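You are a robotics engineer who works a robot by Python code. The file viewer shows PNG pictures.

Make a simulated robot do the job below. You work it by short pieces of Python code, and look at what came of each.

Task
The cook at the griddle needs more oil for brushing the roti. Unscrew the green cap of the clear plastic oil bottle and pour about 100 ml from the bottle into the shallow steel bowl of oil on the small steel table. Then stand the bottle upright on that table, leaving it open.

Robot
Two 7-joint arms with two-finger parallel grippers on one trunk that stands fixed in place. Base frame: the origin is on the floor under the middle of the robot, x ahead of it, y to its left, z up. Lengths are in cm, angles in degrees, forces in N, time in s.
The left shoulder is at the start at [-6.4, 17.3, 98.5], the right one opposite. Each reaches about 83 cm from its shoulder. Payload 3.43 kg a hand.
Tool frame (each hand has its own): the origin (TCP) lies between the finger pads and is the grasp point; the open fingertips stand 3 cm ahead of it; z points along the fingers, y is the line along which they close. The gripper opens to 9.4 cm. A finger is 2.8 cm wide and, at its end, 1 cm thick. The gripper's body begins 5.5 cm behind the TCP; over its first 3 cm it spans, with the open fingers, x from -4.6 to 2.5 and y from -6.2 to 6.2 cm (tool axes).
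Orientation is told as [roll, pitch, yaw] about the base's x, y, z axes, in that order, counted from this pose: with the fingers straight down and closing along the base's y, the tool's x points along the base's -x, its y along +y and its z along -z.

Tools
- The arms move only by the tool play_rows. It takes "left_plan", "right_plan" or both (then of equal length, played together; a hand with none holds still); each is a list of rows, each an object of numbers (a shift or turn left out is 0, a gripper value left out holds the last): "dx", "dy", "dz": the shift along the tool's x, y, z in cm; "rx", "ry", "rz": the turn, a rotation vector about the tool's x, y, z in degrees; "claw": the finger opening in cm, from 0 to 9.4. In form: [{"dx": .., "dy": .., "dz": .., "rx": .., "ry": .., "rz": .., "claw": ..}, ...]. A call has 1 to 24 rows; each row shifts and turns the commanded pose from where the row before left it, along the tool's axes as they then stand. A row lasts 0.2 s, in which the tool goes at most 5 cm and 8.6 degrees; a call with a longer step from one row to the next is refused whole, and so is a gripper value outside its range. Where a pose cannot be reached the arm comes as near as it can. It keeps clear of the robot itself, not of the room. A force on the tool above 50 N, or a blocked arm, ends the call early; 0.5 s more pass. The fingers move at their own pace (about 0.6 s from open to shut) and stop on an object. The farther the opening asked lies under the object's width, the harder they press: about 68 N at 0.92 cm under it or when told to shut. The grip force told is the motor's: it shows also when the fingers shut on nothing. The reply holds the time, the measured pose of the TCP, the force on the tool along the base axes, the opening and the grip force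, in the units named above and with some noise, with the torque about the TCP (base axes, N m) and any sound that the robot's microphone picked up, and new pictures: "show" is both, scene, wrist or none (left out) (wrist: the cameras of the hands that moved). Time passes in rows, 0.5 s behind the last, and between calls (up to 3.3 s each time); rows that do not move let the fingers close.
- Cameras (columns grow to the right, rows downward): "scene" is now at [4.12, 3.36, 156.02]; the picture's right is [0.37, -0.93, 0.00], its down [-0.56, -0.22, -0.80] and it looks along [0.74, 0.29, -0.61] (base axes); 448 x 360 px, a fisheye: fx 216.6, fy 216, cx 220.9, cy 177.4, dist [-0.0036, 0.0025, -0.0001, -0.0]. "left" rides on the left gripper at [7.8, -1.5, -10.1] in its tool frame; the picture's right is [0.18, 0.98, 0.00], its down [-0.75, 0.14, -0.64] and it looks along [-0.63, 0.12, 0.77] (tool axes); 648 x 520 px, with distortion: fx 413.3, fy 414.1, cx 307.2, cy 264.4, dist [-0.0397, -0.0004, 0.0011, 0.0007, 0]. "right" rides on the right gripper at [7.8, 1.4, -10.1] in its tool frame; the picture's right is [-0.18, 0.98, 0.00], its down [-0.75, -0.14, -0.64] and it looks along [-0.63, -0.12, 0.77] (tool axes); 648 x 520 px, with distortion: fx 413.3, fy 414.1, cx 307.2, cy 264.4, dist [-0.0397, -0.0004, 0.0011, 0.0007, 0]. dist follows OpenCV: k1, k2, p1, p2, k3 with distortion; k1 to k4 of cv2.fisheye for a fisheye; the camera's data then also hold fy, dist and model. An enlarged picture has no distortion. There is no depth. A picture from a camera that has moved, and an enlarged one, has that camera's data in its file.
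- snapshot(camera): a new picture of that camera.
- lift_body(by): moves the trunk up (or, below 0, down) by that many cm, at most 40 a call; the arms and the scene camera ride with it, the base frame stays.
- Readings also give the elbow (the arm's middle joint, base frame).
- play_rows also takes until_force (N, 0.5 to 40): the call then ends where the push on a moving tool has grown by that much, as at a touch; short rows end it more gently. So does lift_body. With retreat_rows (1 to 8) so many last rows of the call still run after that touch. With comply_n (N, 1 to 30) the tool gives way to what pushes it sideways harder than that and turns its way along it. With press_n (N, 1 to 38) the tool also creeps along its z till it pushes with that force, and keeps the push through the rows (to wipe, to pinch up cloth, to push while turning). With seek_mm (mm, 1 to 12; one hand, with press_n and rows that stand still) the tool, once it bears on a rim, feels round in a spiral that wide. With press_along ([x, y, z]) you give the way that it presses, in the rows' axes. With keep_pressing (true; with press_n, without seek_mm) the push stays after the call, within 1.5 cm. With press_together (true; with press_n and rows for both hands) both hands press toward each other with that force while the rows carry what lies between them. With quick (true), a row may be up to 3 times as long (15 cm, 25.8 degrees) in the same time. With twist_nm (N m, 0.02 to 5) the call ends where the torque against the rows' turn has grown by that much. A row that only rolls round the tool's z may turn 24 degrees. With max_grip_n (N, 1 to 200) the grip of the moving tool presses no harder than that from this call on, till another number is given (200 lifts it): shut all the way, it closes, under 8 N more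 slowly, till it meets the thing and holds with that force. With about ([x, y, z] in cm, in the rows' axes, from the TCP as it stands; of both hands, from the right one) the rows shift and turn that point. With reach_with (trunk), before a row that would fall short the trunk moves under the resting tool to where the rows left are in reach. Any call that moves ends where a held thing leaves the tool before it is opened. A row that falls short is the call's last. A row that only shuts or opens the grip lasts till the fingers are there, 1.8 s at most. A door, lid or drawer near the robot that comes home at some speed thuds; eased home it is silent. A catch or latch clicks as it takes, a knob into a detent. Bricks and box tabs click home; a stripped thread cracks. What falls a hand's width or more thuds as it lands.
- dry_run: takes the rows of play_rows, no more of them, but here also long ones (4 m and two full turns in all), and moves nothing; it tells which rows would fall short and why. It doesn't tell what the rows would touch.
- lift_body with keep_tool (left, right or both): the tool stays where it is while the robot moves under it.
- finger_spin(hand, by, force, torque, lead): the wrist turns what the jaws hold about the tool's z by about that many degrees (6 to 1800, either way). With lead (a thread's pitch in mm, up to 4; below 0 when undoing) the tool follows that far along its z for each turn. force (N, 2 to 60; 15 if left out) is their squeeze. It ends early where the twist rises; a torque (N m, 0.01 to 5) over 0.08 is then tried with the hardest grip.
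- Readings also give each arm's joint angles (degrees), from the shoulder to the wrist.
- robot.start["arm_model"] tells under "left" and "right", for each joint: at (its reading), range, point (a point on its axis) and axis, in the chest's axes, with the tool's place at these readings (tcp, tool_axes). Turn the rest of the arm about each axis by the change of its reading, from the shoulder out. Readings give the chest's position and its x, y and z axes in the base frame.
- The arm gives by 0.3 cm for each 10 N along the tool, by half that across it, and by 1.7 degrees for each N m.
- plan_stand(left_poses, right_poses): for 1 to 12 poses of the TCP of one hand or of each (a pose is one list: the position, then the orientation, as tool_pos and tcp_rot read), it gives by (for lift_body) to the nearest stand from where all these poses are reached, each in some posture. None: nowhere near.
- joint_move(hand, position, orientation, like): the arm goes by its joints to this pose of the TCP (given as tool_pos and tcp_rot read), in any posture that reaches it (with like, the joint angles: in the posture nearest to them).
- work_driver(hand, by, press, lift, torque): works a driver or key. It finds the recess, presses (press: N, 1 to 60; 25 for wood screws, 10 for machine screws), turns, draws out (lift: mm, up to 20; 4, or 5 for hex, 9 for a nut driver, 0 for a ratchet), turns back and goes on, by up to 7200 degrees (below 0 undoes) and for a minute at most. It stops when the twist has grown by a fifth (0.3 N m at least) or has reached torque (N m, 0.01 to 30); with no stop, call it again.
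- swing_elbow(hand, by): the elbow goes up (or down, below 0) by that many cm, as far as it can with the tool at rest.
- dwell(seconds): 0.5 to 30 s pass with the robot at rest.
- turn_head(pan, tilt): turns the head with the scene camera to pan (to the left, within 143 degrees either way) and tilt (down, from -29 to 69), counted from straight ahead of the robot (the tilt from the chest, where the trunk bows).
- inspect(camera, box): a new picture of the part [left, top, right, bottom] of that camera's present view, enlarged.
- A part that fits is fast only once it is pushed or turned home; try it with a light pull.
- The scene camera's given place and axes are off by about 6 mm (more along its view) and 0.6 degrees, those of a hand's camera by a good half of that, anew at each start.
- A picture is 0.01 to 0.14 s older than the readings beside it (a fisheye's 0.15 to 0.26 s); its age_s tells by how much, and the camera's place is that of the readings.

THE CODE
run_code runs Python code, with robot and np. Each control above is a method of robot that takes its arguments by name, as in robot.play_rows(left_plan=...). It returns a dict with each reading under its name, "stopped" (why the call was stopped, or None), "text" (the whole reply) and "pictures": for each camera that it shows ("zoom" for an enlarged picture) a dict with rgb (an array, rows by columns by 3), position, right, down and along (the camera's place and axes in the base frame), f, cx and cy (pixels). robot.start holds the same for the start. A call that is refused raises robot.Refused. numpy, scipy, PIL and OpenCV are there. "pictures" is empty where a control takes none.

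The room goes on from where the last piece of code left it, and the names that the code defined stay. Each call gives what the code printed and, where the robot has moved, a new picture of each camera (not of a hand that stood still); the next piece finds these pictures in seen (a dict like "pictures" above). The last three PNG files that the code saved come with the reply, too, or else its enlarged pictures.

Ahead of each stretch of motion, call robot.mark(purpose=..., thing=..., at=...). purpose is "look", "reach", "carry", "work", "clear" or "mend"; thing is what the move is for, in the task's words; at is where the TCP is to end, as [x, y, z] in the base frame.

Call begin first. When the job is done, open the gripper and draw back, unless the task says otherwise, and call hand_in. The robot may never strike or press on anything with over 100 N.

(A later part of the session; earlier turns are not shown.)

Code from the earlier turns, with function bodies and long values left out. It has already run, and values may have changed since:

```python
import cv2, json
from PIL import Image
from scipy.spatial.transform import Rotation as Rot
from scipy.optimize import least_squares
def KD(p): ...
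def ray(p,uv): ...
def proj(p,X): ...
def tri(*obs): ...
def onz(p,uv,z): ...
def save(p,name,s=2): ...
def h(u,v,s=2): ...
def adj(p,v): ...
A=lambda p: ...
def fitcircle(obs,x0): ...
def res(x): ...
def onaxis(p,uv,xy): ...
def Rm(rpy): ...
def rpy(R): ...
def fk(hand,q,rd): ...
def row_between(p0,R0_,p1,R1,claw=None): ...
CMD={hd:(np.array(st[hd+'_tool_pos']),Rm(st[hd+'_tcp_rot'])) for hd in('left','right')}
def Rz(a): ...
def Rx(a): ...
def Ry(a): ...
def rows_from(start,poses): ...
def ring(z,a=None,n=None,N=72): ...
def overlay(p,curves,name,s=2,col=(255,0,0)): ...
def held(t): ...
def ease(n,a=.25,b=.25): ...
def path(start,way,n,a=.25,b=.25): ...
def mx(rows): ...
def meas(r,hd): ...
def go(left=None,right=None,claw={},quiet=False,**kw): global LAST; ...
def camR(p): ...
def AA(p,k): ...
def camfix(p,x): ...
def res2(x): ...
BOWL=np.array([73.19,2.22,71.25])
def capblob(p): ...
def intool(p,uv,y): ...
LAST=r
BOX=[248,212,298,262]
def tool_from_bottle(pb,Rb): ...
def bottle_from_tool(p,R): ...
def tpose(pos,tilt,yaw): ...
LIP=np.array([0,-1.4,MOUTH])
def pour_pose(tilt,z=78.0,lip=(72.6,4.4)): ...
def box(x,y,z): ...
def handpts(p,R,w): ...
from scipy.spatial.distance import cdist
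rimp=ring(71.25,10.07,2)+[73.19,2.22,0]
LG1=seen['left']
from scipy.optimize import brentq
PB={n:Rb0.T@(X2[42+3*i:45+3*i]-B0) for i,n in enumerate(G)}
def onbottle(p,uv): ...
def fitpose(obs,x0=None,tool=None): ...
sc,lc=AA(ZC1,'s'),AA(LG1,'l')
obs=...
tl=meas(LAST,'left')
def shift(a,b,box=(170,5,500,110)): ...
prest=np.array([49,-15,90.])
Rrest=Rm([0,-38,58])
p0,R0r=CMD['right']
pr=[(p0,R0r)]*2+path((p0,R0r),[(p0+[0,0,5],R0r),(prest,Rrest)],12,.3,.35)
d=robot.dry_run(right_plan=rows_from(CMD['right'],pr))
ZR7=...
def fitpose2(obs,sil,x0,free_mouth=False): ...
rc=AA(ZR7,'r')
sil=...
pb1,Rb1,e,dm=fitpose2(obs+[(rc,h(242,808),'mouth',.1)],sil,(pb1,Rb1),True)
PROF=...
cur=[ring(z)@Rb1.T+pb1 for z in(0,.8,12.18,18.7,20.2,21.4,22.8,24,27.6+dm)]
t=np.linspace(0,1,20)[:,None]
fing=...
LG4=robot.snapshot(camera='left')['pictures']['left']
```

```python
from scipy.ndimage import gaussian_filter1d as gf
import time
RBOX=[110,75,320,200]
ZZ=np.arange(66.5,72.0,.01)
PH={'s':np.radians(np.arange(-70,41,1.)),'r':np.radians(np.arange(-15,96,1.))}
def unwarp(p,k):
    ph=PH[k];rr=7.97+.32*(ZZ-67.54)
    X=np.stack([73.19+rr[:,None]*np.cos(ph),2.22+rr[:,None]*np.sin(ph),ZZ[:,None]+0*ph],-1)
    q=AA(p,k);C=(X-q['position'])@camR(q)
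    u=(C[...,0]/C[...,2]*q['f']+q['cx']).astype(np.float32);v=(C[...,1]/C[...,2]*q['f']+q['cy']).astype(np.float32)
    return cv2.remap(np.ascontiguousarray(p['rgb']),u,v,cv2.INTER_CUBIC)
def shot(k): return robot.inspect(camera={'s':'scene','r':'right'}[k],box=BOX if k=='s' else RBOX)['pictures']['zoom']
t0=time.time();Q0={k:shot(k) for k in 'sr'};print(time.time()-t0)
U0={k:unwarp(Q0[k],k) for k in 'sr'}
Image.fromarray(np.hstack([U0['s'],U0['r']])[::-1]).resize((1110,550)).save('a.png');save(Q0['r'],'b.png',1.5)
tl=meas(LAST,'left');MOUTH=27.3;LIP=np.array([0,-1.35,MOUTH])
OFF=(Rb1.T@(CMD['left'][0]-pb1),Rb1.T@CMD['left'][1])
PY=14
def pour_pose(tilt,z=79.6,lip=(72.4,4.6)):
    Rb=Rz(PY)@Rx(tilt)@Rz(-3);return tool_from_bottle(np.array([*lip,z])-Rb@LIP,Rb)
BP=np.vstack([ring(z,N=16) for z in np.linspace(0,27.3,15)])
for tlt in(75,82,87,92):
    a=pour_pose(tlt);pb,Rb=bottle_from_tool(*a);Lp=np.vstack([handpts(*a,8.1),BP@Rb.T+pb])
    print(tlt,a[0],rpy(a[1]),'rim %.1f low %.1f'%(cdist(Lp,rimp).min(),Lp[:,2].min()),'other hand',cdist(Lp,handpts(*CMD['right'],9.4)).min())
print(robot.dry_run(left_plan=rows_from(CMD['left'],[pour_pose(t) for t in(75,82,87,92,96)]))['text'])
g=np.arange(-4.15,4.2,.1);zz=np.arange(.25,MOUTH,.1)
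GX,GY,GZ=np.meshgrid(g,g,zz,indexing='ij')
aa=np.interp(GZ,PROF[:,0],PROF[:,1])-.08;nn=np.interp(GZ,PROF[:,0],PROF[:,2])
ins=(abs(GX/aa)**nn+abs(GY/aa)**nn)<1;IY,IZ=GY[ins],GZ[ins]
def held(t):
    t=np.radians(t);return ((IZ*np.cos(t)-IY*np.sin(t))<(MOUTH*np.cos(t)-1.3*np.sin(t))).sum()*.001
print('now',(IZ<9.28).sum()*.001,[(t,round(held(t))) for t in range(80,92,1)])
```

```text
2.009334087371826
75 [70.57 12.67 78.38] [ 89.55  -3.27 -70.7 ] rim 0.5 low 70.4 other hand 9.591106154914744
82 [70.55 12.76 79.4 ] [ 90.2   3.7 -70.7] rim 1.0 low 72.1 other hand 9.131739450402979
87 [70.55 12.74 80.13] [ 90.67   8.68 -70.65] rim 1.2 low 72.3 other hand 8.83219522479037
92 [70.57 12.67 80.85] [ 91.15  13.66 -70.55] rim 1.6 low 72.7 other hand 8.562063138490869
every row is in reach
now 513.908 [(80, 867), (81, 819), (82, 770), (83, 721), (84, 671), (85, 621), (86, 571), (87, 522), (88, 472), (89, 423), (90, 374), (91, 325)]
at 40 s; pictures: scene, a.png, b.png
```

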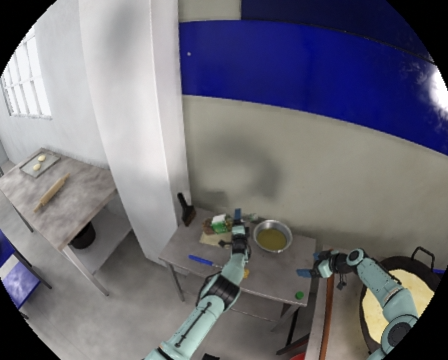

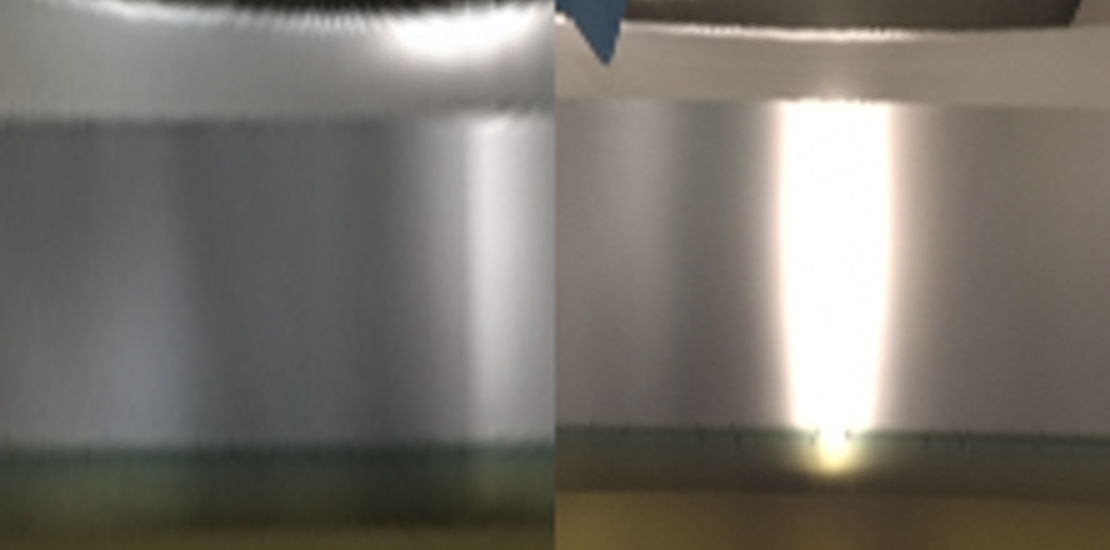

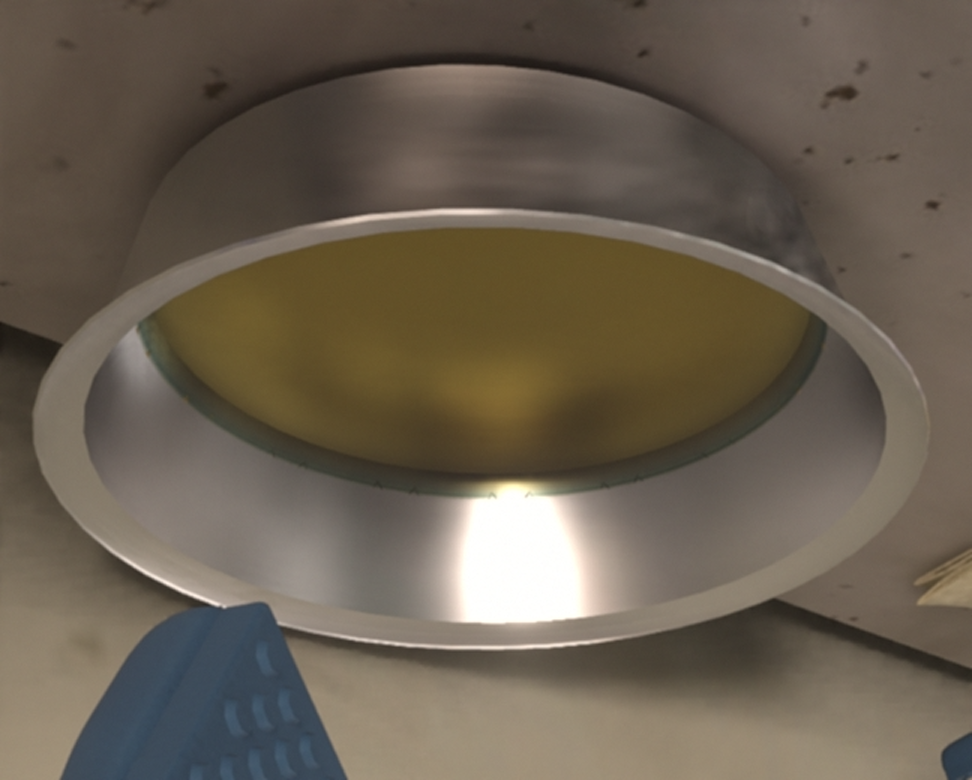

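```python
SEC={'s':[(0,20),(20,40),(40,60),(60,80)],'r':[(22,32),(32,40),(76,92),(92,110)]}
def edges(U,k):
    out=[]
    for a,b in SEC[k]:
        pr_=U[:,a:b,0].astype(float).mean(1);d=gf(pr_,4,order=1)
        def pk(lo,hi):
            m=np.where((ZZ>lo)&(ZZ<hi))[0];i=m[np.argmax(d[m])];w=np.clip(d[i-6:i+7],0,None)**4;return (ZZ[i-6:i+7]*w).sum()/w.sum()
        out.append(pk(70.5,71.25)-pk(67.4,69.3))
    return np.array(out)
E0={k:edges(U0[k],k) for k in 'sr'};print(E0)
QL={}
def gauge(k):
    QL[k]=shot(k);dz=E0[k]-edges(unwarp(QL[k],k),k);return np.pi*(7.97+.16*dz)**2*dz
def pour_pose(tilt,z=80.5,lip=(72.5,4.7)):
    Rb=Rz(PY)@Rx(tilt)@Rz(-3);p,R=tool_from_bottle(np.array([*lip,0])-Rb@LIP,Rb);p[2]=z;return p,R
robot.mark(purpose='work',thing='pour oil into the steel bowl',at=[float(v) for v in pour_pose(88)[0]])
pl=path(CMD['left'],[pour_pose(81)],14,.3,.5)
r=go(left=pl)
LG5=robot.snapshot(camera='left')['pictures']['left'];print(shift(LG1,LG5))
print(gauge('r'),gauge('s'))
ZC3=robot.inspect(camera='scene',box=[210,190,300,262])['pictures']['zoom'];save(ZC3,'a.png')
ZR8=robot.inspect(camera='right',box=[110,70,400,300])['pictures']['zoom'];save(ZR8,'b.png')
```

```text
{'s': array([3.28, 3.27, 3.27, 3.28]), 'r': array([3.27, 3.26, 3.26, 3.27])}
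left err [-0.06 -0.18  0.04] [-0.39  0.19 -0.58]
t: 42.7
left_tool_pos: [70.59, 12.67, 80.54]
left_tcp_rot: [89.8, 2.4, -71.3]
left_wrist_force: [0.8, 0.3, -4.4]
left_wrist_torque: [-0.47, -0.11, 0.02]
left_grip_width: 8.06
left_grasp_force: 39.0
left_joint angles: [-18.1, 88.6, -40.1, 34.8, -120.6, 39.9, 57.6]
left_elbow: [24.8, 9.46, 94.61]
right_tool_pos: [49.05, -14.8, 89.96]
right_tcp_rot: [-0.2, -38.1, 58.1]
right_wrist_force: [-0.2, -1.2, -0.1]
right_wrist_torque: [-0.02, -0.06, 0.0]
right_grip_width: 9.39
right_grasp_force: 0.0
right_joint angles: [20.6, 30.7, 25.4, 86.6, 3.2, 38.1, -69.2]
right_elbow: [15.28, -31.38, 117.88]
left joints allow a turn about the tool's z of: [230.0, -120.0]
trunk travel left (down, up): [-26.3, 7.2]
chest position: [-9.36, 0.06, 99.0]
chest axes: [[0.9878, 0.0, -0.1558], [0.0, 1.0, -0.0001], [0.1558, 0.0001, 0.9878]]
head pan, tilt: [21.5, 37.3]
((-0.9688904369475324, -1.6438713653402957), 0.9824928840982571)
[ 0.49  0.53 -0.8  -0.29] [-1.2  -0.44 -0.06 -0.01]
at 44 s; pictures: scene, left, a.png, b.png
```

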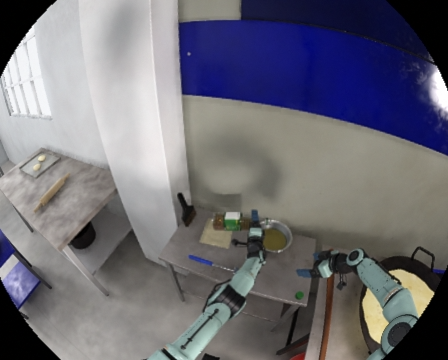

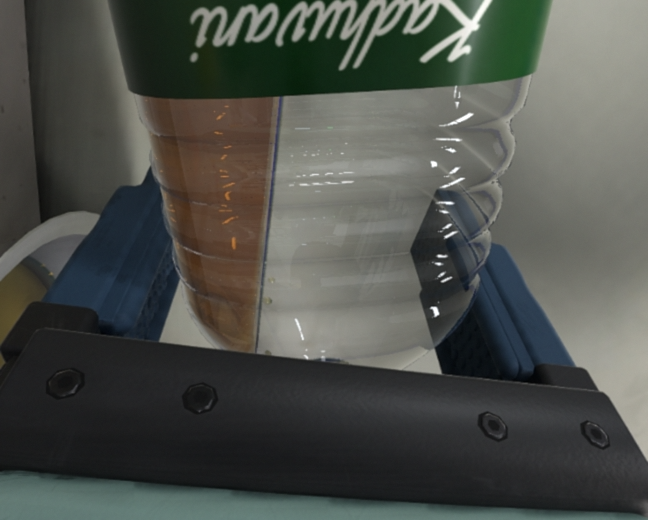

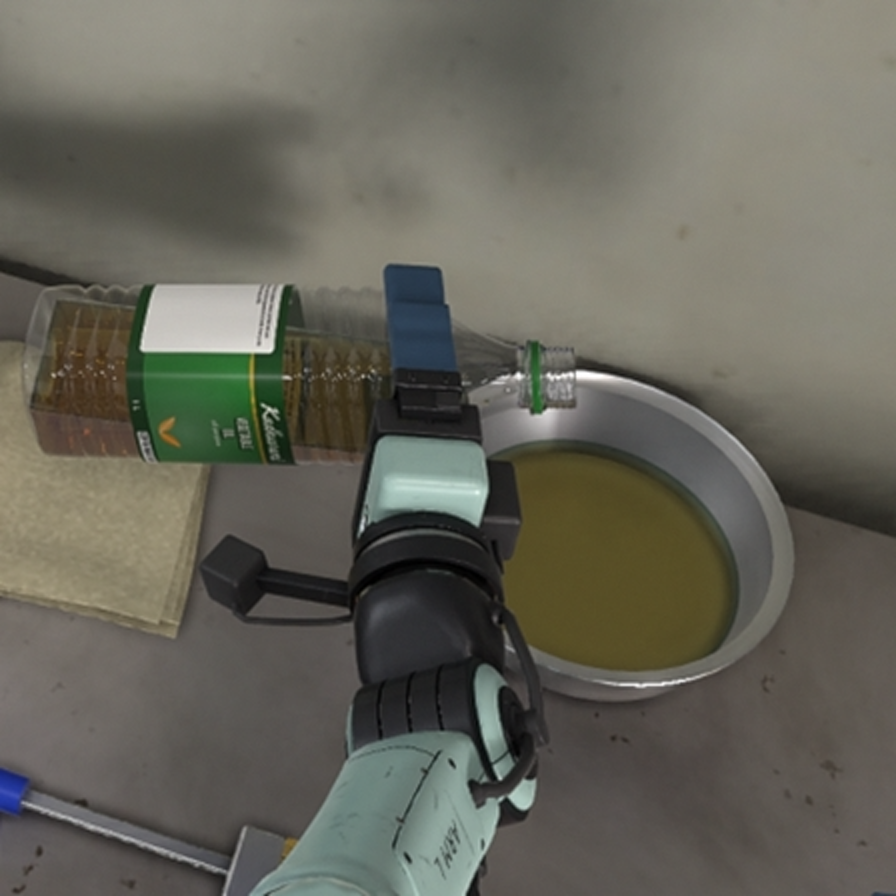

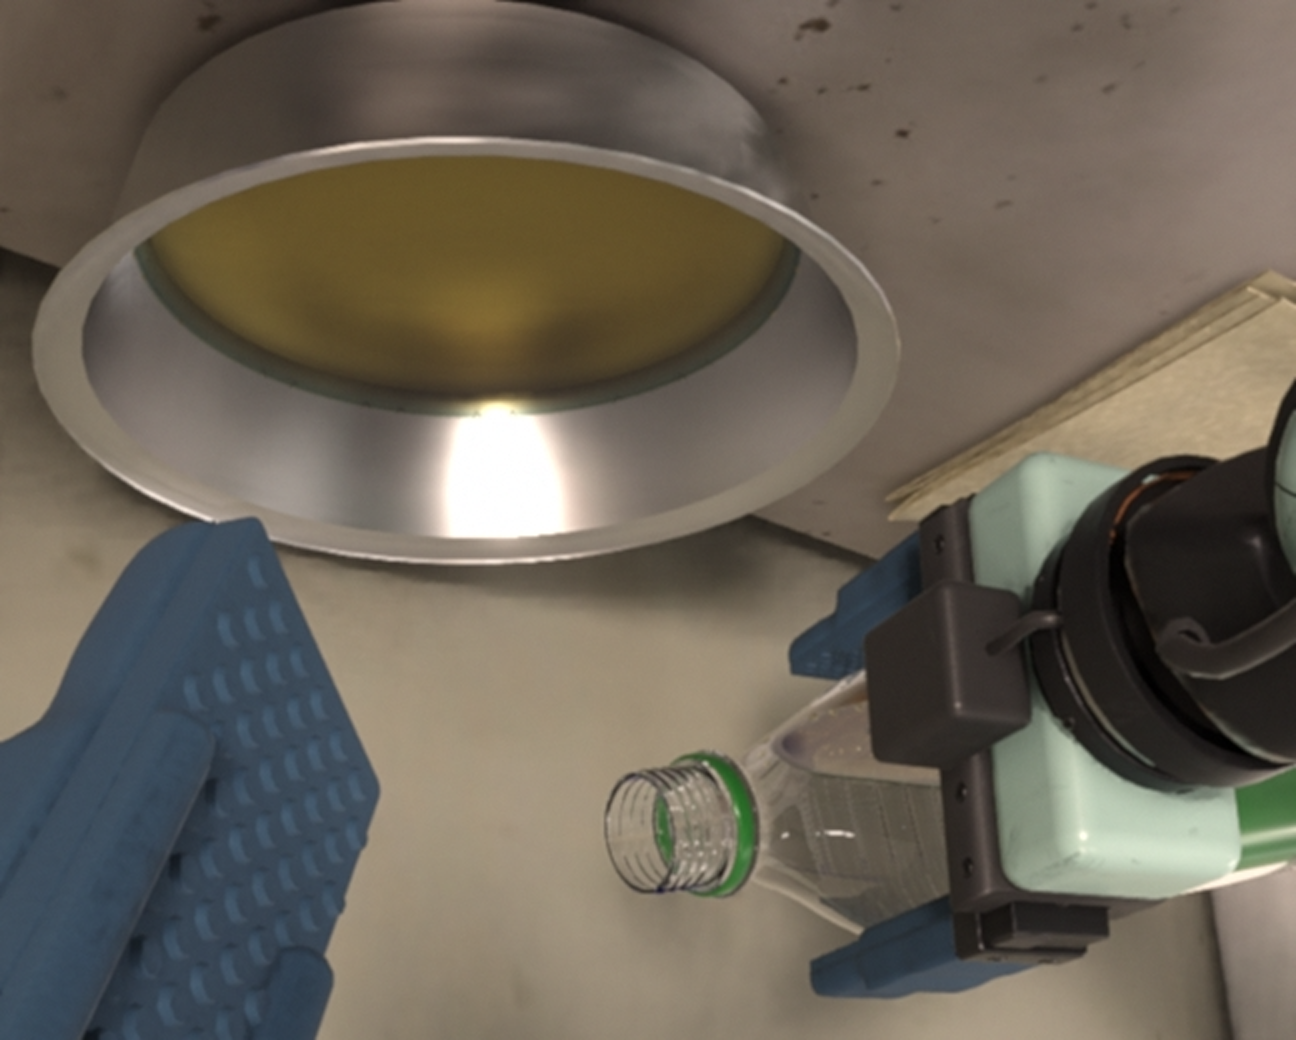

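```python
mouth,_=tri((AA(ZC3,'s'),h(574,377)),(AA(ZR8,'r'),h(642,832)));print('mouth',mouth,_)
TILT=81
def tilt_to(t,n,a=.3,b=.4):
    global TILT
    r=go(left=[pour_pose(TILT+(t-TILT)*u) for u in ease(n,a,b)],quiet=True);TILT=t
    Rb=bottle_from_tool(*meas(r,'left'))[1]
    return r['t'],round(float(np.degrees(np.arccos(Rb[2,2]))),2)
LOG=[]
if np.linalg.norm(mouth[:2]-BOWL[:2])<4:
    for t,n in((85.5,6),(87,3),(88,2)):
        o=tilt_to(t,n);v=gauge('r');LOG.append((o,v));print(t,o,v)
        if np.median(v)>88: tilt_to(78,4);break
        if np.median(v)>4: break
    ZR8=robot.inspect(camera='right',box=[110,70,400,300])['pictures']['zoom'];save(ZR8,'b.png')
    print(E0['r']-edges(unwarp(ZR8,'r'),'r'))
```

```text
mouth [72.05  4.91 82.24] [0.03 0.03]
85.5 (45.9, 85.12) [ 0.69  1.08 -0.48 -0.23]
87 (47.5, 86.63) [ 0.3   1.07 -0.28 -0.29]
88 (48.6, 87.5) [ 0.63  0.26  0.24 -0.19]
[ 0. -0.  0.  0.]
at 49 s; pictures: scene, left, b.png
```

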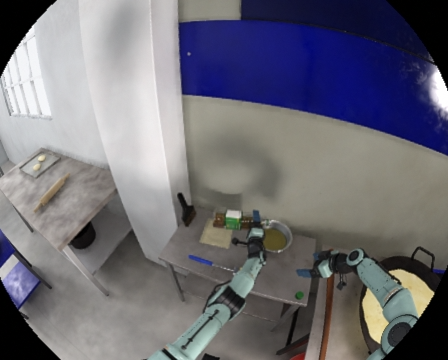

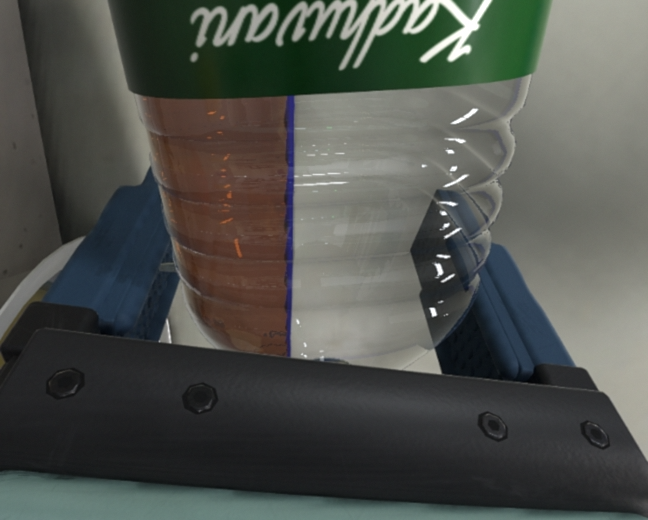

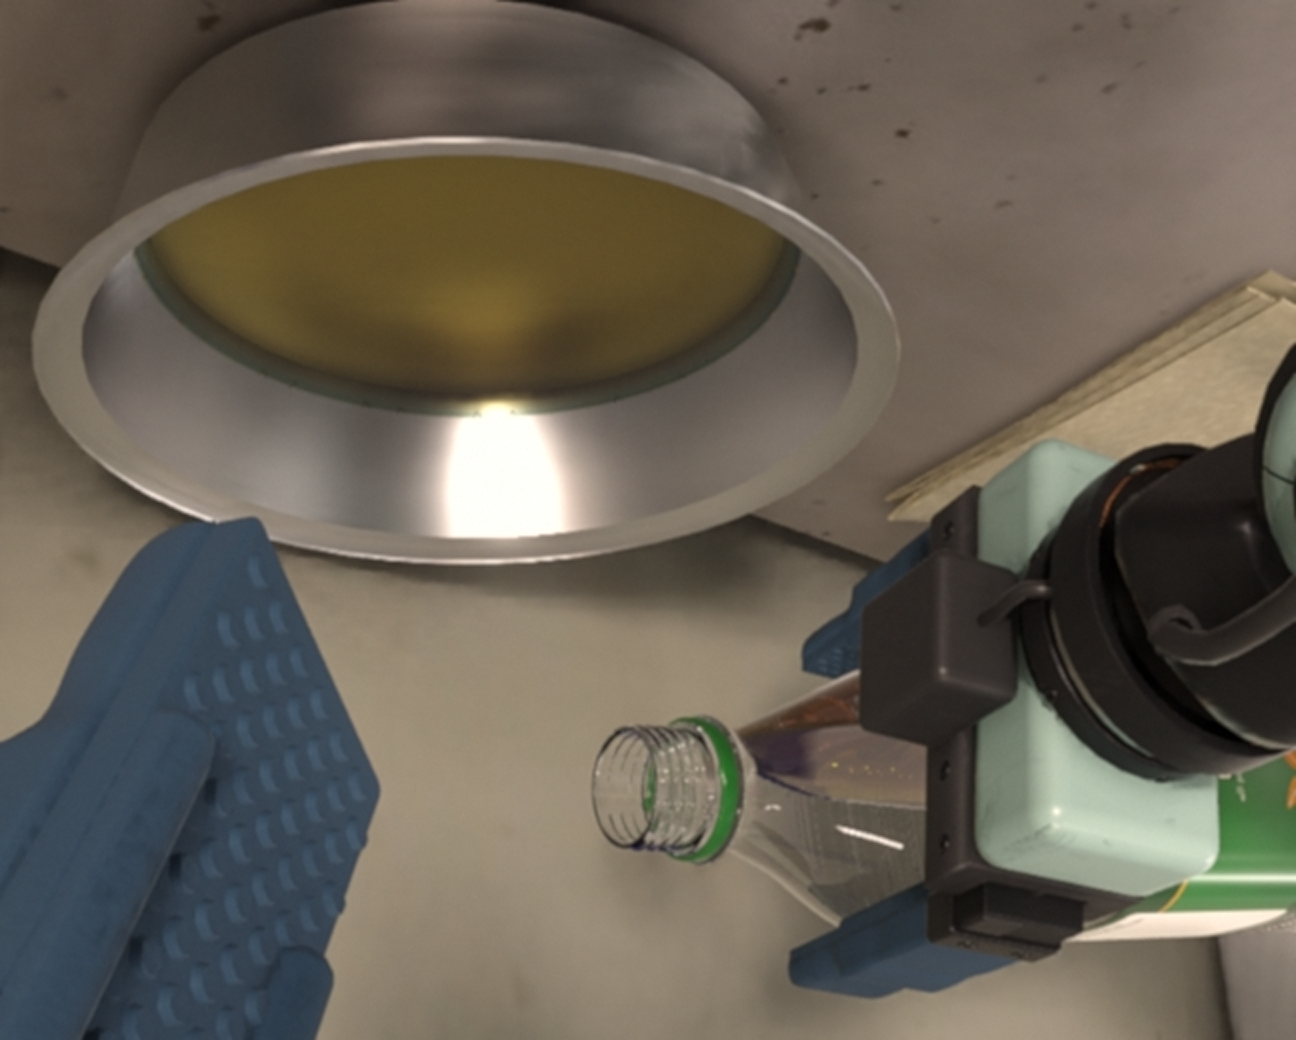

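```python
for t,n in((89,2),(89.8,2),(90.5,2)):
    o=tilt_to(t,n);v=gauge('r');LOG.append((o,v));print(t,o,v)
    if np.median(v)>85: tilt_to(78,4);break
    if np.median(v)>4: break
ZR8=robot.inspect(camera='right',box=[110,70,400,300])['pictures']['zoom'];save(ZR8,'b.png')
print(200*(E0['r']-edges(unwarp(ZR8,'r'),'r')))
```

```text
89 (50.0, 88.65) [ 0.29  0.92 -0.51 -0.09]
89.8 (51.2, 89.22) [ 0.59  0.39 -0.3  -0.1 ]
90.5 (52.3, 90.05) [ 0.09  0.05 -0.34 -0.03]
[-34.85 -36.21 -40.99 -49.71]
at 54 s; pictures: scene, b.png
```

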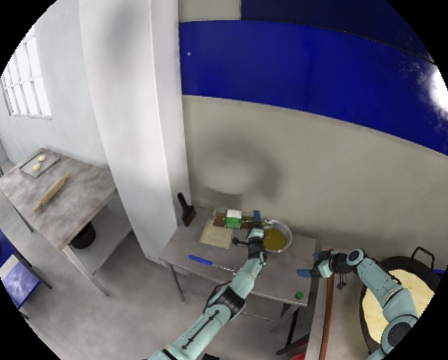

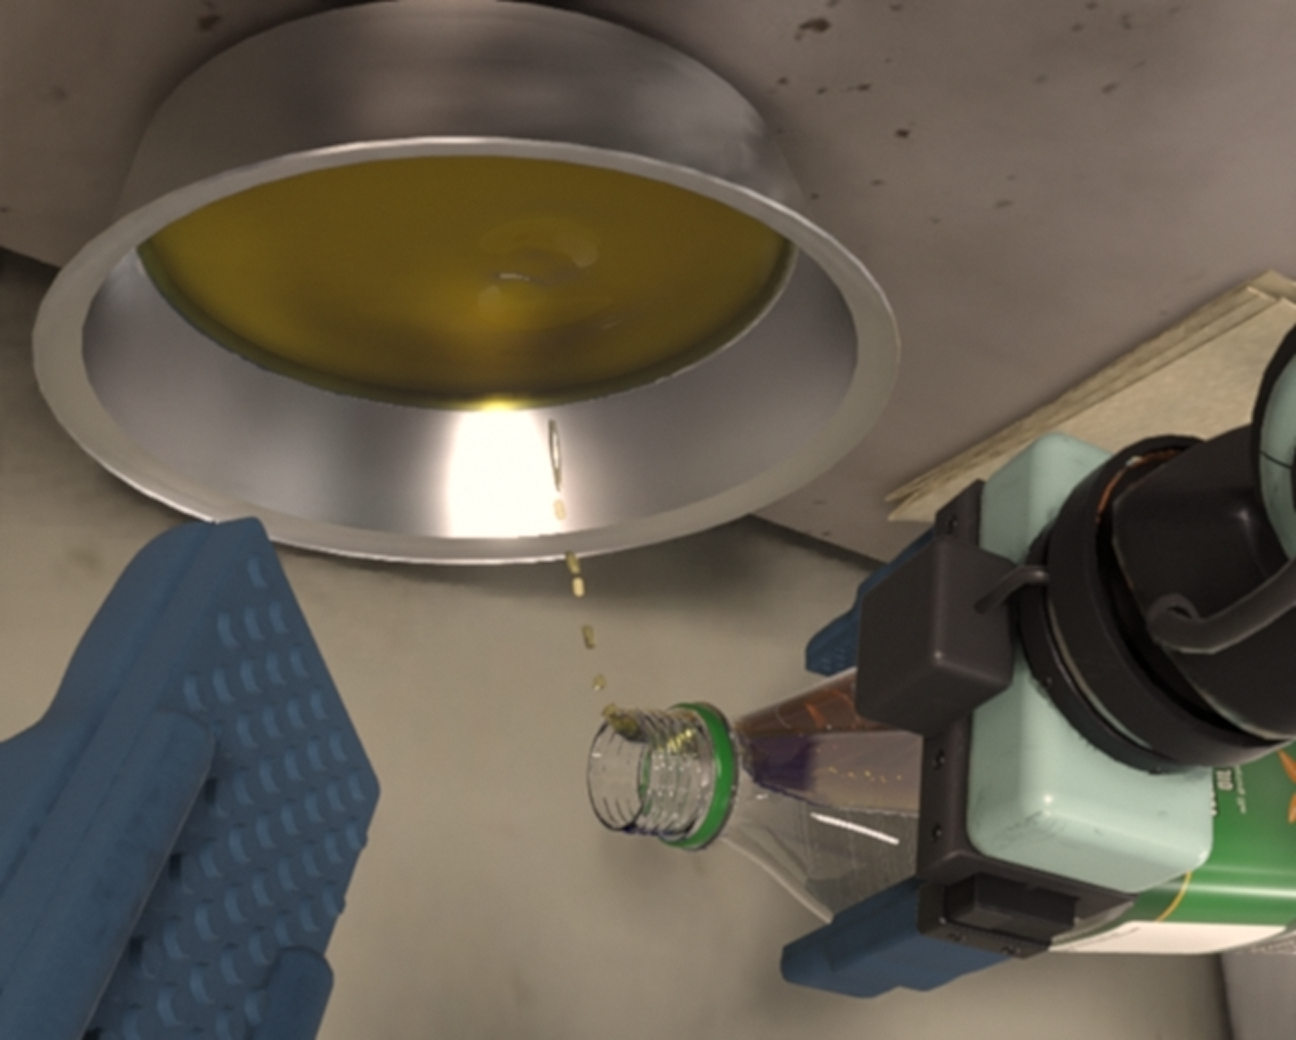

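```python
print(seen.keys())
LG6=robot.snapshot(camera='left');print(LG6.get('t'),LG6['text']);LG6=LG6['pictures']['left']
def edges(U,k):
    out=[]
    for a,b in SEC[k]:
        pr_=U[:,a:b].astype(float).mean(1)
        def pk(ch,lo,hi):
            d=gf(pr_[:,ch],4,order=1)
            m=np.where((ZZ>lo)&(ZZ<hi))[0];i=m[np.argmax(d[m])];w=np.clip(d[i-6:i+7],0,None)**4;return (ZZ[i-6:i+7]*w).sum()/w.sum()
        out.append(pk(0,70.5,71.25)-pk(2,67.1,69.3))
    return np.array(out)
E0={k:edges(U0[k],k) for k in 'sr'};print(E0,200*(E0['r']-edges(unwarp(ZR8,'r'),'r')))
print(gauge('r'),gauge('s'))
CB=(Rb1.T@(lc['position']-pb1),Rb1.T@camR(lc))
IX=GX[ins]
def bottle_gauge(p,verbose=False):
    q=AA(p,'l');up=CB[1]@camR(q).T@np.array([0,0,1.]);im=p['rgb'].astype(float);hs=[];us=[]
    for v in(108,118,140,150,200,240):
        row=im[v-3:v+4,200:330].mean(0);f=gf((row[:,0]-row[:,2])/(row.sum(1)),1)
        i=np.where(f>.5*np.median(f[:25]))[0];i=i[i<110].max();u=200+i+(f[i]-.5*np.median(f[:25]))/(f[i]-f[i+1])
        d=CB[1]@camR(q).T@ray(q,(u,v))[1];o=CB[0]
        X=o+brentq(lambda t:(abs((o+t*d)[:2]/4.0)**3).sum()-1,0,-(o[:2]@d[:2])/(d[:2]@d[:2]))*d
        hs.append(X@up);us.append(u)
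    if verbose: print(np.array(us),np.array(hs),np.degrees(np.arccos(up[2])))
    H=IX*up[0]+IY*up[1]+IZ*up[2]
    return np.clip((np.median(hs[:4])-H)/.1+.5,0,1).sum()*.001
print(bottle_gauge(LG5,True))
if 'left' in seen: LG5b=seen['left'];print(bottle_gauge(LG5b,True))
print(bottle_gauge(LG6,True))
Image.fromarray(np.hstack([LG5['rgb'],LG6['rgb']])).save('a.png');save(QL['r'],'b.png',1.5)
Image.fromarray(np.hstack([U0['s'],unwarp(QL['s'],'s'),U0['r'],unwarp(QL['r'],'r')])[::-1]).resize((1110,550)).save('c.png')
```

```text
dict_keys(['scene', 'right', 'left'])
None taken
{'s': array([3.28, 3.27, 3.27, 3.28]), 'r': array([3.27, 3.26, 3.26, 3.27])} [-37.39 -38.27 -42.63 -50.51]
[-20.04 -20.27 -18.41 -27.3 ] [-23.8  -13.88 -21.86 -18.65]
[260.21 260.23 258.15 257.19 252.03 246.39] [1.16 1.17 1.17 1.17 1.15 1.1 ] 80.79686433749654
493.69056439611114
[294.16 292.58 292.01 291.25 292.82 297.96] [-0.73 -0.76 -0.78 -0.8  -0.81 -0.75] 90.50032643340138
489.4045488832668
[289.03 288.36 289.34 289.42 289.86 293.03] [-0.81 -0.83 -0.83 -0.83 -0.87 -0.85] 90.51300450660113
479.5210652283245
at 59 s; pictures: a.png, b.png, c.png
```

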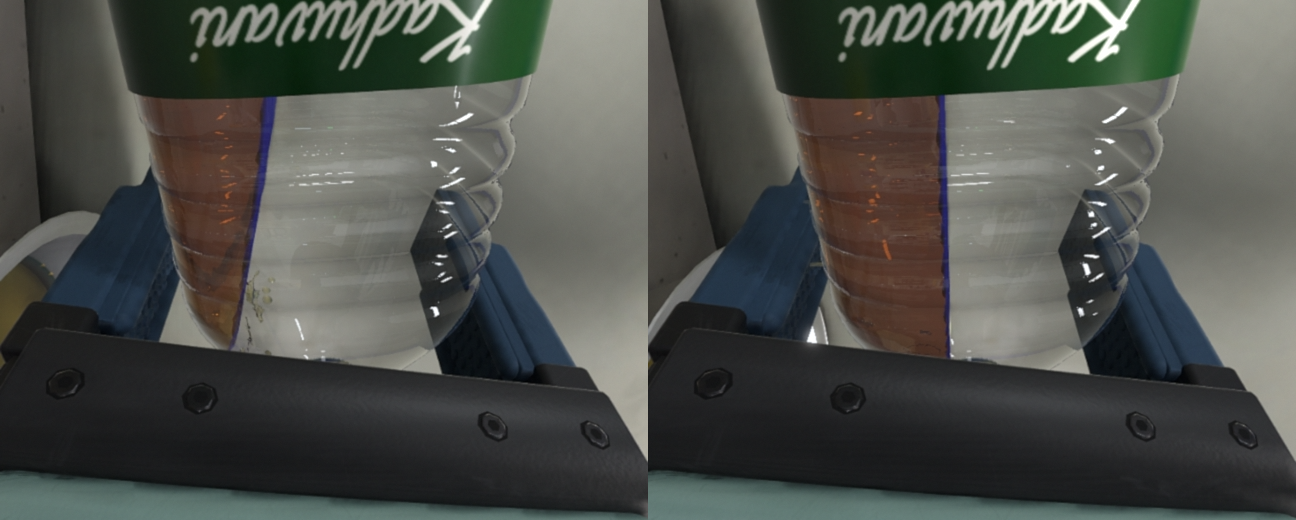

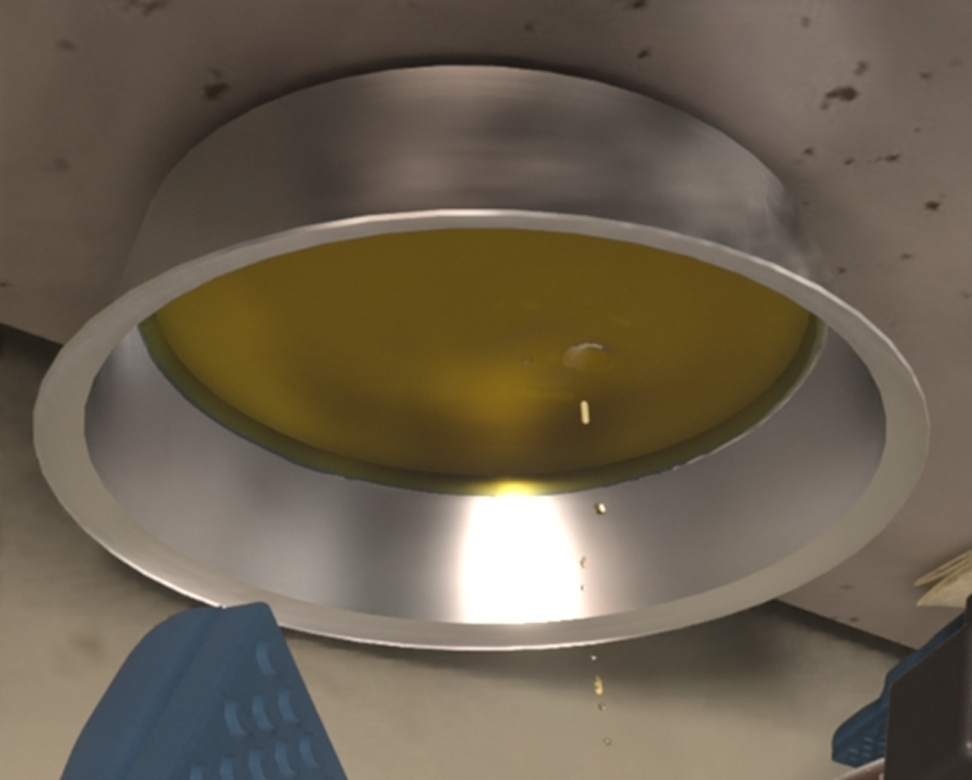

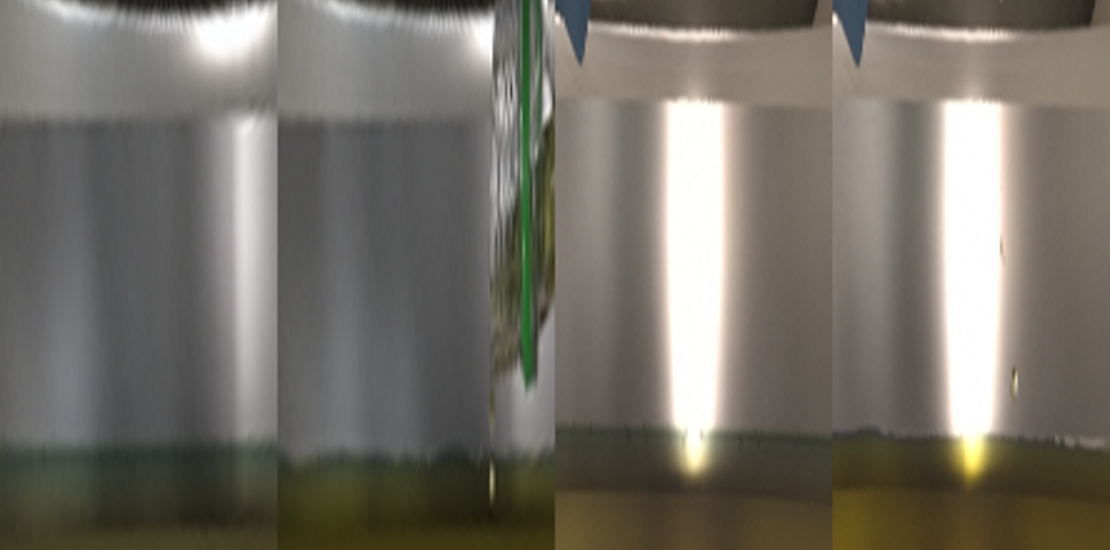

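```python
def both():
    b=np.median(gauge('r'))+44
    try:
        p=robot.snapshot(camera='left')['pictures']['left'];a=497-bottle_gauge(p)
    except Exception as ex: a=b
    return a,b
try:
    print(tilt_to(91.9,3));prev=None
    for i in range(22):
        a,b=both();est=(a+b)/2;rate=0 if prev is None else max(est-prev,0);prev=est
        print(i,TILT,round(a,1),round(b,1))
        if est+1.0*rate>=97 or max(a,b)>112: break
        if i>0 and rate<4 and est<90 and TILT<93.2: print(tilt_to(TILT+.4,1))
finally:
    print(tilt_to(83,5,.15,.5))
print(both())
ZR9=robot.inspect(camera='right',box=[110,70,400,300])['pictures']['zoom'];save(ZR9,'b.png')
```

```text
(63.2, 91.42)
0 91.9 36.9 27.1
1 91.9 45.1 28.1
2 91.9 50.0 29.0
(67.0, 92.05)
3 92.30000000000001 64.4 30.0
4 92.30000000000001 70.1 44.1
5 92.30000000000001 74.5 52.0
6 92.30000000000001 79.1 50.7
(71.4, 92.15)
7 92.70000000000002 81.3 47.5
(73.4, 92.74)
8 93.10000000000002 91.1 89.0
(76.2, 83.01)
(np.float64(69.960205887972), np.float64(133.62659919532092))
at 77 s; pictures: scene, left, b.png
```

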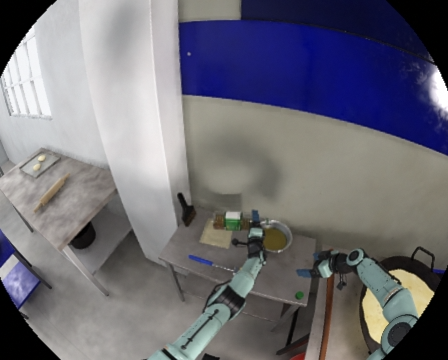

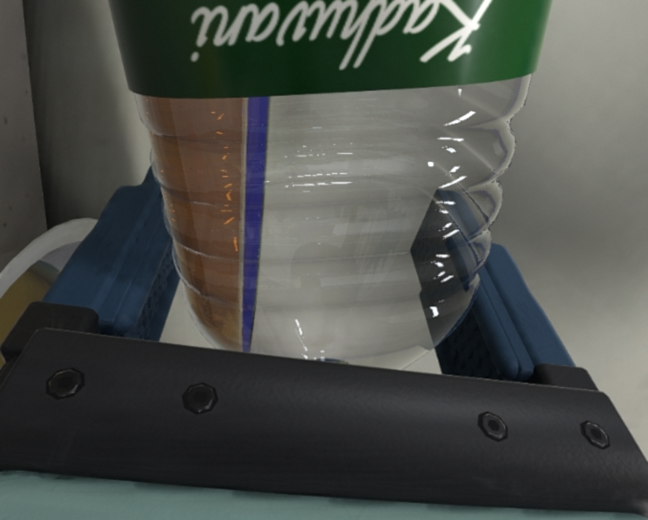

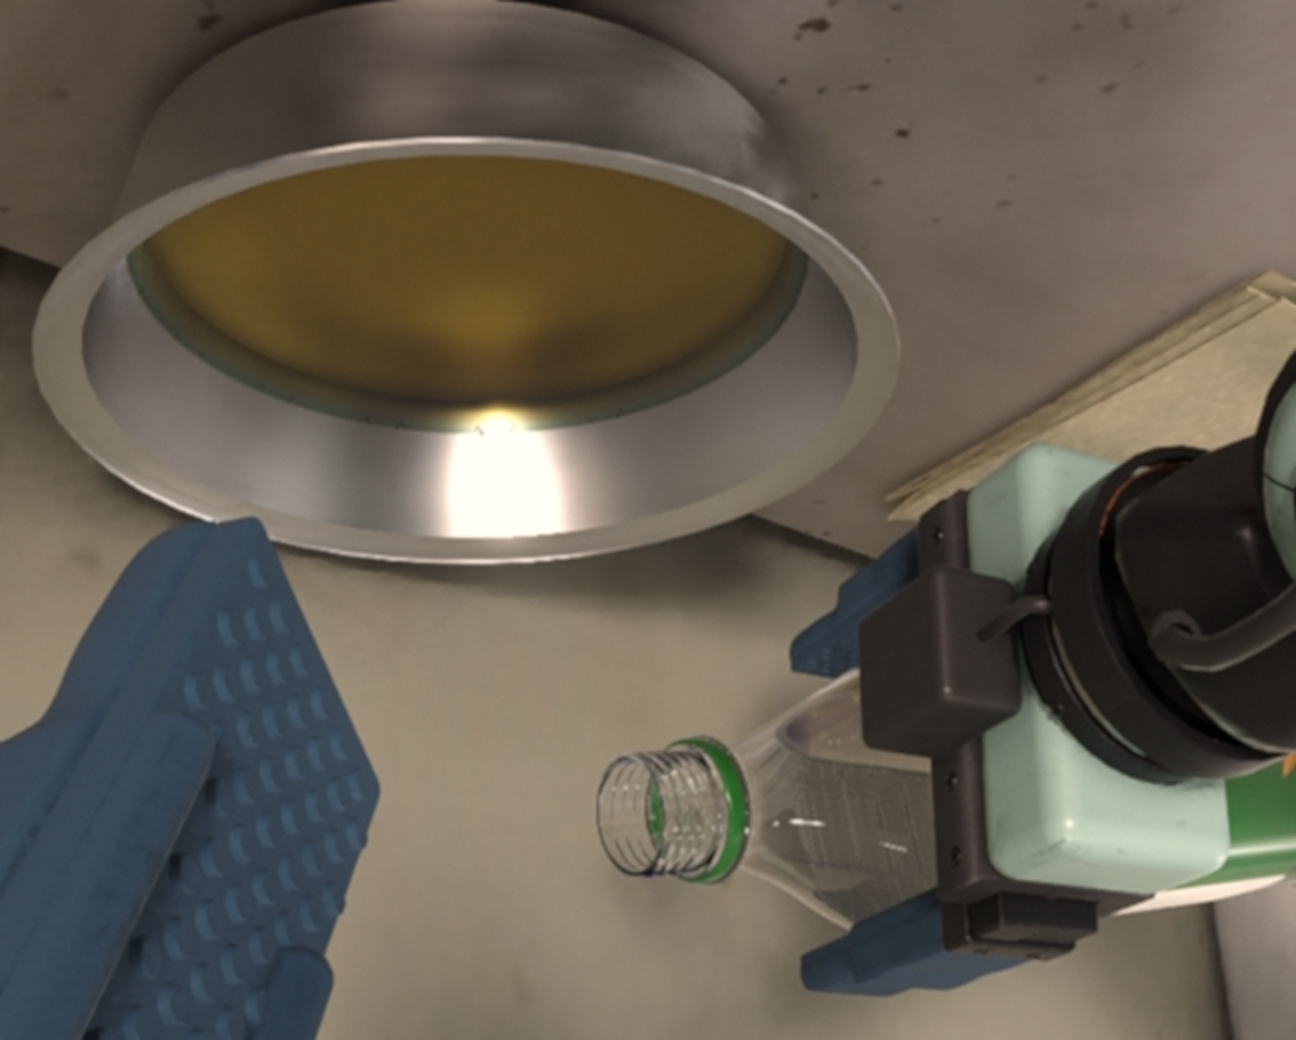

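```python
print('bowl',gauge('r'),gauge('s'))
LG7=robot.snapshot(camera='left')['pictures']['left'];print('bottle',bottle_gauge(LG7,True),shift(LG1,LG7))
ZC4=robot.inspect(camera='scene',box=[225,195,325,305])['pictures']['zoom'];save(ZC4,'a.png')
```

```text
bowl [90.99 91.56 90.92 90.38] [88.96 89.46 91.   89.6 ]
[243.36 244.54 243.91 242.68 241.58 239.58] [0.33 0.35 0.35 0.34 0.33 0.31] 83.06787056786665
bottle 426.4655150332126 ((-0.4522757527194585, -2.3107102668881083), 0.9632562507817775)
at 77 s; pictures: a.png
```

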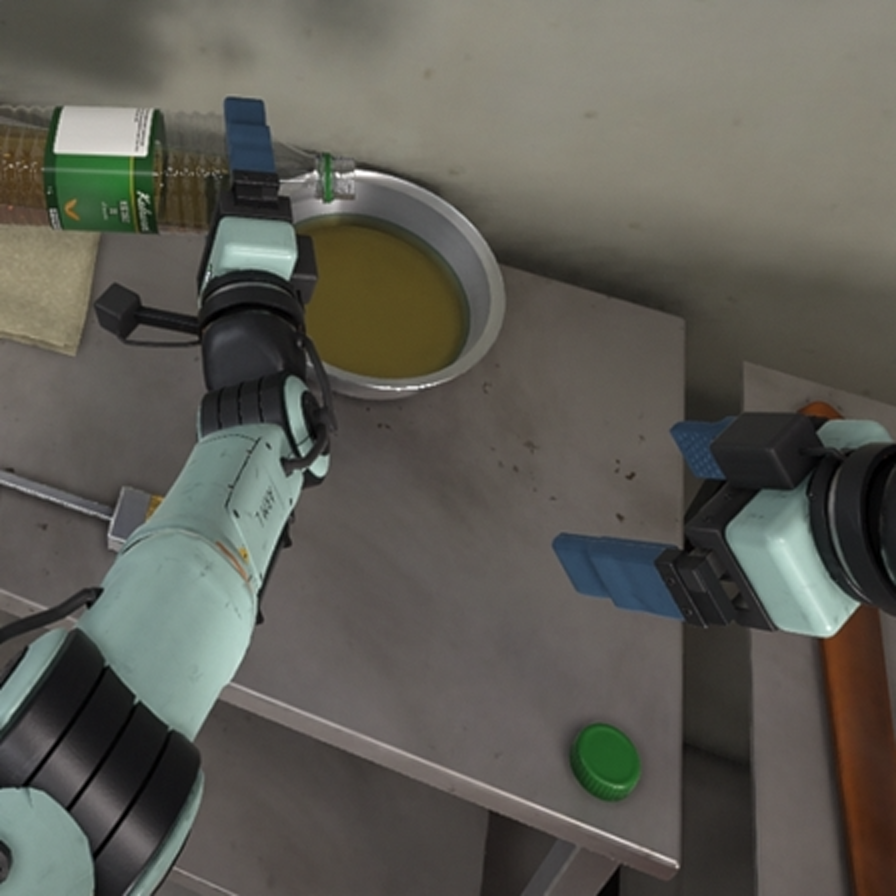

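```python
import os
print(sorted(f for f in os.listdir('.') if f.endswith('.png') and 'left' in f))
```

```text
[]
at 77 s; pictures: none, as the robot has not moved
```

```python
def upv(p): return CB[1]@camR(AA(p,'l')).T@np.array([0,0,1.])
def vol(up,u,v):
    q=AA(LG7,'l');up=up/np.linalg.norm(up);d=CB[1]@camR(q).T@ray(q,(u,v))[1];o=CB[0]
    X=o+brentq(lambda t:(abs((o+t*d)[:2]/4.0)**3).sum()-1,0,-(o[:2]@d[:2])/(d[:2]@d[:2]))*d
    return np.clip((X@up-(IX*up[0]+IY*up[1]+IZ*up[2]))/.1+.5,0,1).sum()*.001
k=(87.5-80.6)/(90.1-80.6)
print(vol(upv(LG5),274,108),vol(upv(LG5)*(1-k)+upv(LG6)*k,286.5,108),vol(upv(LG7),243.4,108))
save(LG7['rgb'][80:200,200:320],'a.png',6)
```

```text
526.8513325657176 494.8031492472164 424.70118589200354
at 77 s; pictures: a.png
```

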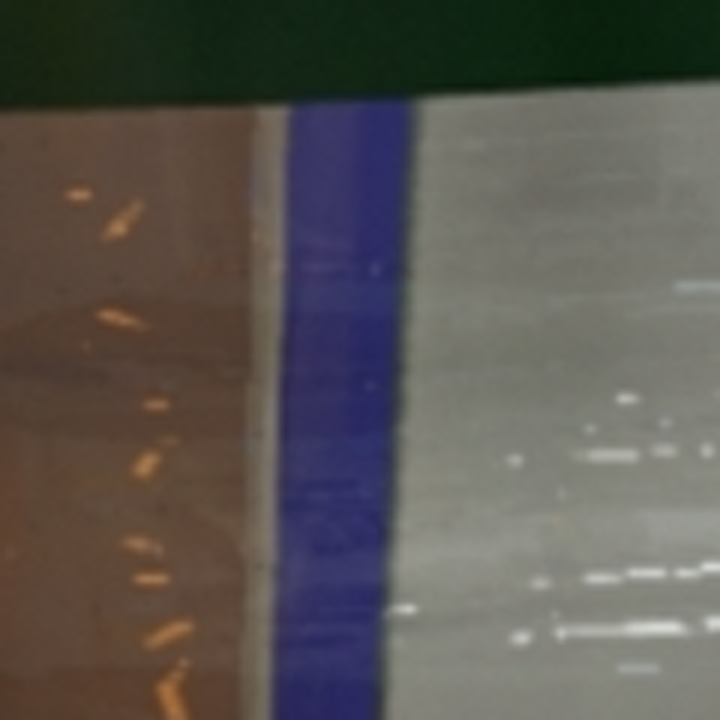

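```python
def bpose(xy,low,tilt,yaw):
    Rb=Rz(yaw)@Rx(tilt)@Rz(-3);z=low-(BP@Rb.T)[:,2].min();return tool_from_bottle(np.array([*xy,z]),Rb)
BP=np.vstack([ring(z,N=24) for z in np.r_[0,.8,np.linspace(2,27.3,14)]])
ZT=65.8;DEST=(53.5,-6.0)
pl=path(CMD['left'],[bpose((60.5,22),72,64,10),bpose((56.8,5),69.0,36,5)],16,.3,.3)
pl2=path(pl[-1],[bpose((55,-1.5),67.3,18,3),bpose(DEST,ZT+.8,0,0)],12,.3,.4)
prest2=np.array([39,-23,102.]);Rrest2=Rm([0,-12,55])
pr=path(CMD['right'],[(prest2,Rrest2)],11);pr+=[pr[-1]]*5
brush=box((48.3,53.4),(7.5,38),(65.8,68))
for a,b in zip(pl+pl2,pr+[pr[-1]]*12):
    pb,Rb=bottle_from_tool(*a);Lp=np.vstack([handpts(*a,8.1),BP@Rb.T+pb]);Rp=handpts(*b,9.4)
    print(a[0],'hands %.1f rim %.1f brush %.1f low %.1f'%(cdist(Lp,Rp).min(),cdist(Lp,rimp).min(),cdist(Lp,brush).min(),Lp[:,2].min()))
print(mx(rows_from(CMD['left'],pl+pl2)),mx(rows_from(CMD['right'],pr)))
d=robot.dry_run(left_plan=rows_from(CMD['left'],pl+pl2[1::2]),right_plan=rows_from(CMD['right'],pr+[pr[-1]]*6));print(d['text'])
```

```text
[70.4  12.64 80.59] hands 9.0 rim 2.1 brush 7.0 low 73.2
[69.7  11.99 80.86] hands 9.4 rim 2.4 brush 7.3 low 73.6
[68.64 10.98 81.26] hands 9.9 rim 3.0 brush 7.2 low 74.0
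[67.37  9.7  81.75] hands 10.1 rim 3.7 brush 7.0 low 73.5
[66.07  8.27 82.27] hands 10.2 rim 4.7 brush 7.2 low 73.1
[64.86  6.8  82.77] hands 10.4 rim 5.3 brush 7.5 low 72.6
[63.77  5.3  83.25] hands 10.7 rim 5.8 brush 6.9 low 72.1
[62.78  3.78 83.71] hands 11.1 rim 5.4 brush 5.7 low 71.6
[61.83  2.23 84.16] hands 11.4 rim 4.9 brush 5.2 low 71.1
[60.94  0.65 84.59] hands 11.5 rim 4.2 brush 4.2 low 70.6
[60.1  -0.96 85.01] hands 10.8 rim 3.5 brush 3.7 low 70.2
[59.34 -2.59 85.41] hands 9.8 rim 2.9 brush 3.0 low 69.8
[58.71 -4.11 85.77] hands 9.0 rim 2.5 brush 2.6 low 69.4
[58.26 -5.34 86.04] hands 8.3 rim 2.3 brush 3.4 low 69.2
[57.99 -6.14 86.21] hands 7.9 rim 2.3 brush 4.0 low 69.0
[57.91 -6.42 86.27] hands 7.7 rim 2.3 brush 4.2 low 69.0
[57.77 -6.54 86.28] hands 7.7 rim 2.4 brush 4.3 low 68.9
[57.4  -6.86 86.31] hands 7.9 rim 2.6 brush 4.4 low 68.6
[56.88 -7.23 86.34] hands 7.9 rim 3.0 brush 4.3 low 68.2
[56.32 -7.52 86.36] hands 8.0 rim 3.4 brush 4.6 low 67.8
[55.8  -7.68 86.36] hands 8.0 rim 4.0 brush 5.2 low 67.5
[55.32 -7.72 86.36] hands 8.1 rim 4.5 brush 6.1 low 67.3
[54.87 -7.62 86.29] hands 8.3 rim 5.2 brush 6.9 low 67.1
[54.45 -7.39 86.13] hands 8.4 rim 5.7 brush 7.7 low 66.9
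[54.09 -7.07 85.94] hands 8.4 rim 6.2 brush 8.4 low 66.7
[53.82 -6.73 85.76] hands 8.6 rim 6.5 brush 9.0 low 66.6
[53.66 -6.48 85.63] hands 8.8 rim 6.8 brush 9.3 low 66.6
[53.61 -6.38 85.59] hands 8.8 rim 6.9 brush 9.4 low 66.6
(np.float64(2.0036077659310885), np.float64(4.04567399485474)) (np.float64(1.9382319399953423), np.float64(2.890190961692634))
every row is in reach
at 77 s; pictures: scene
```

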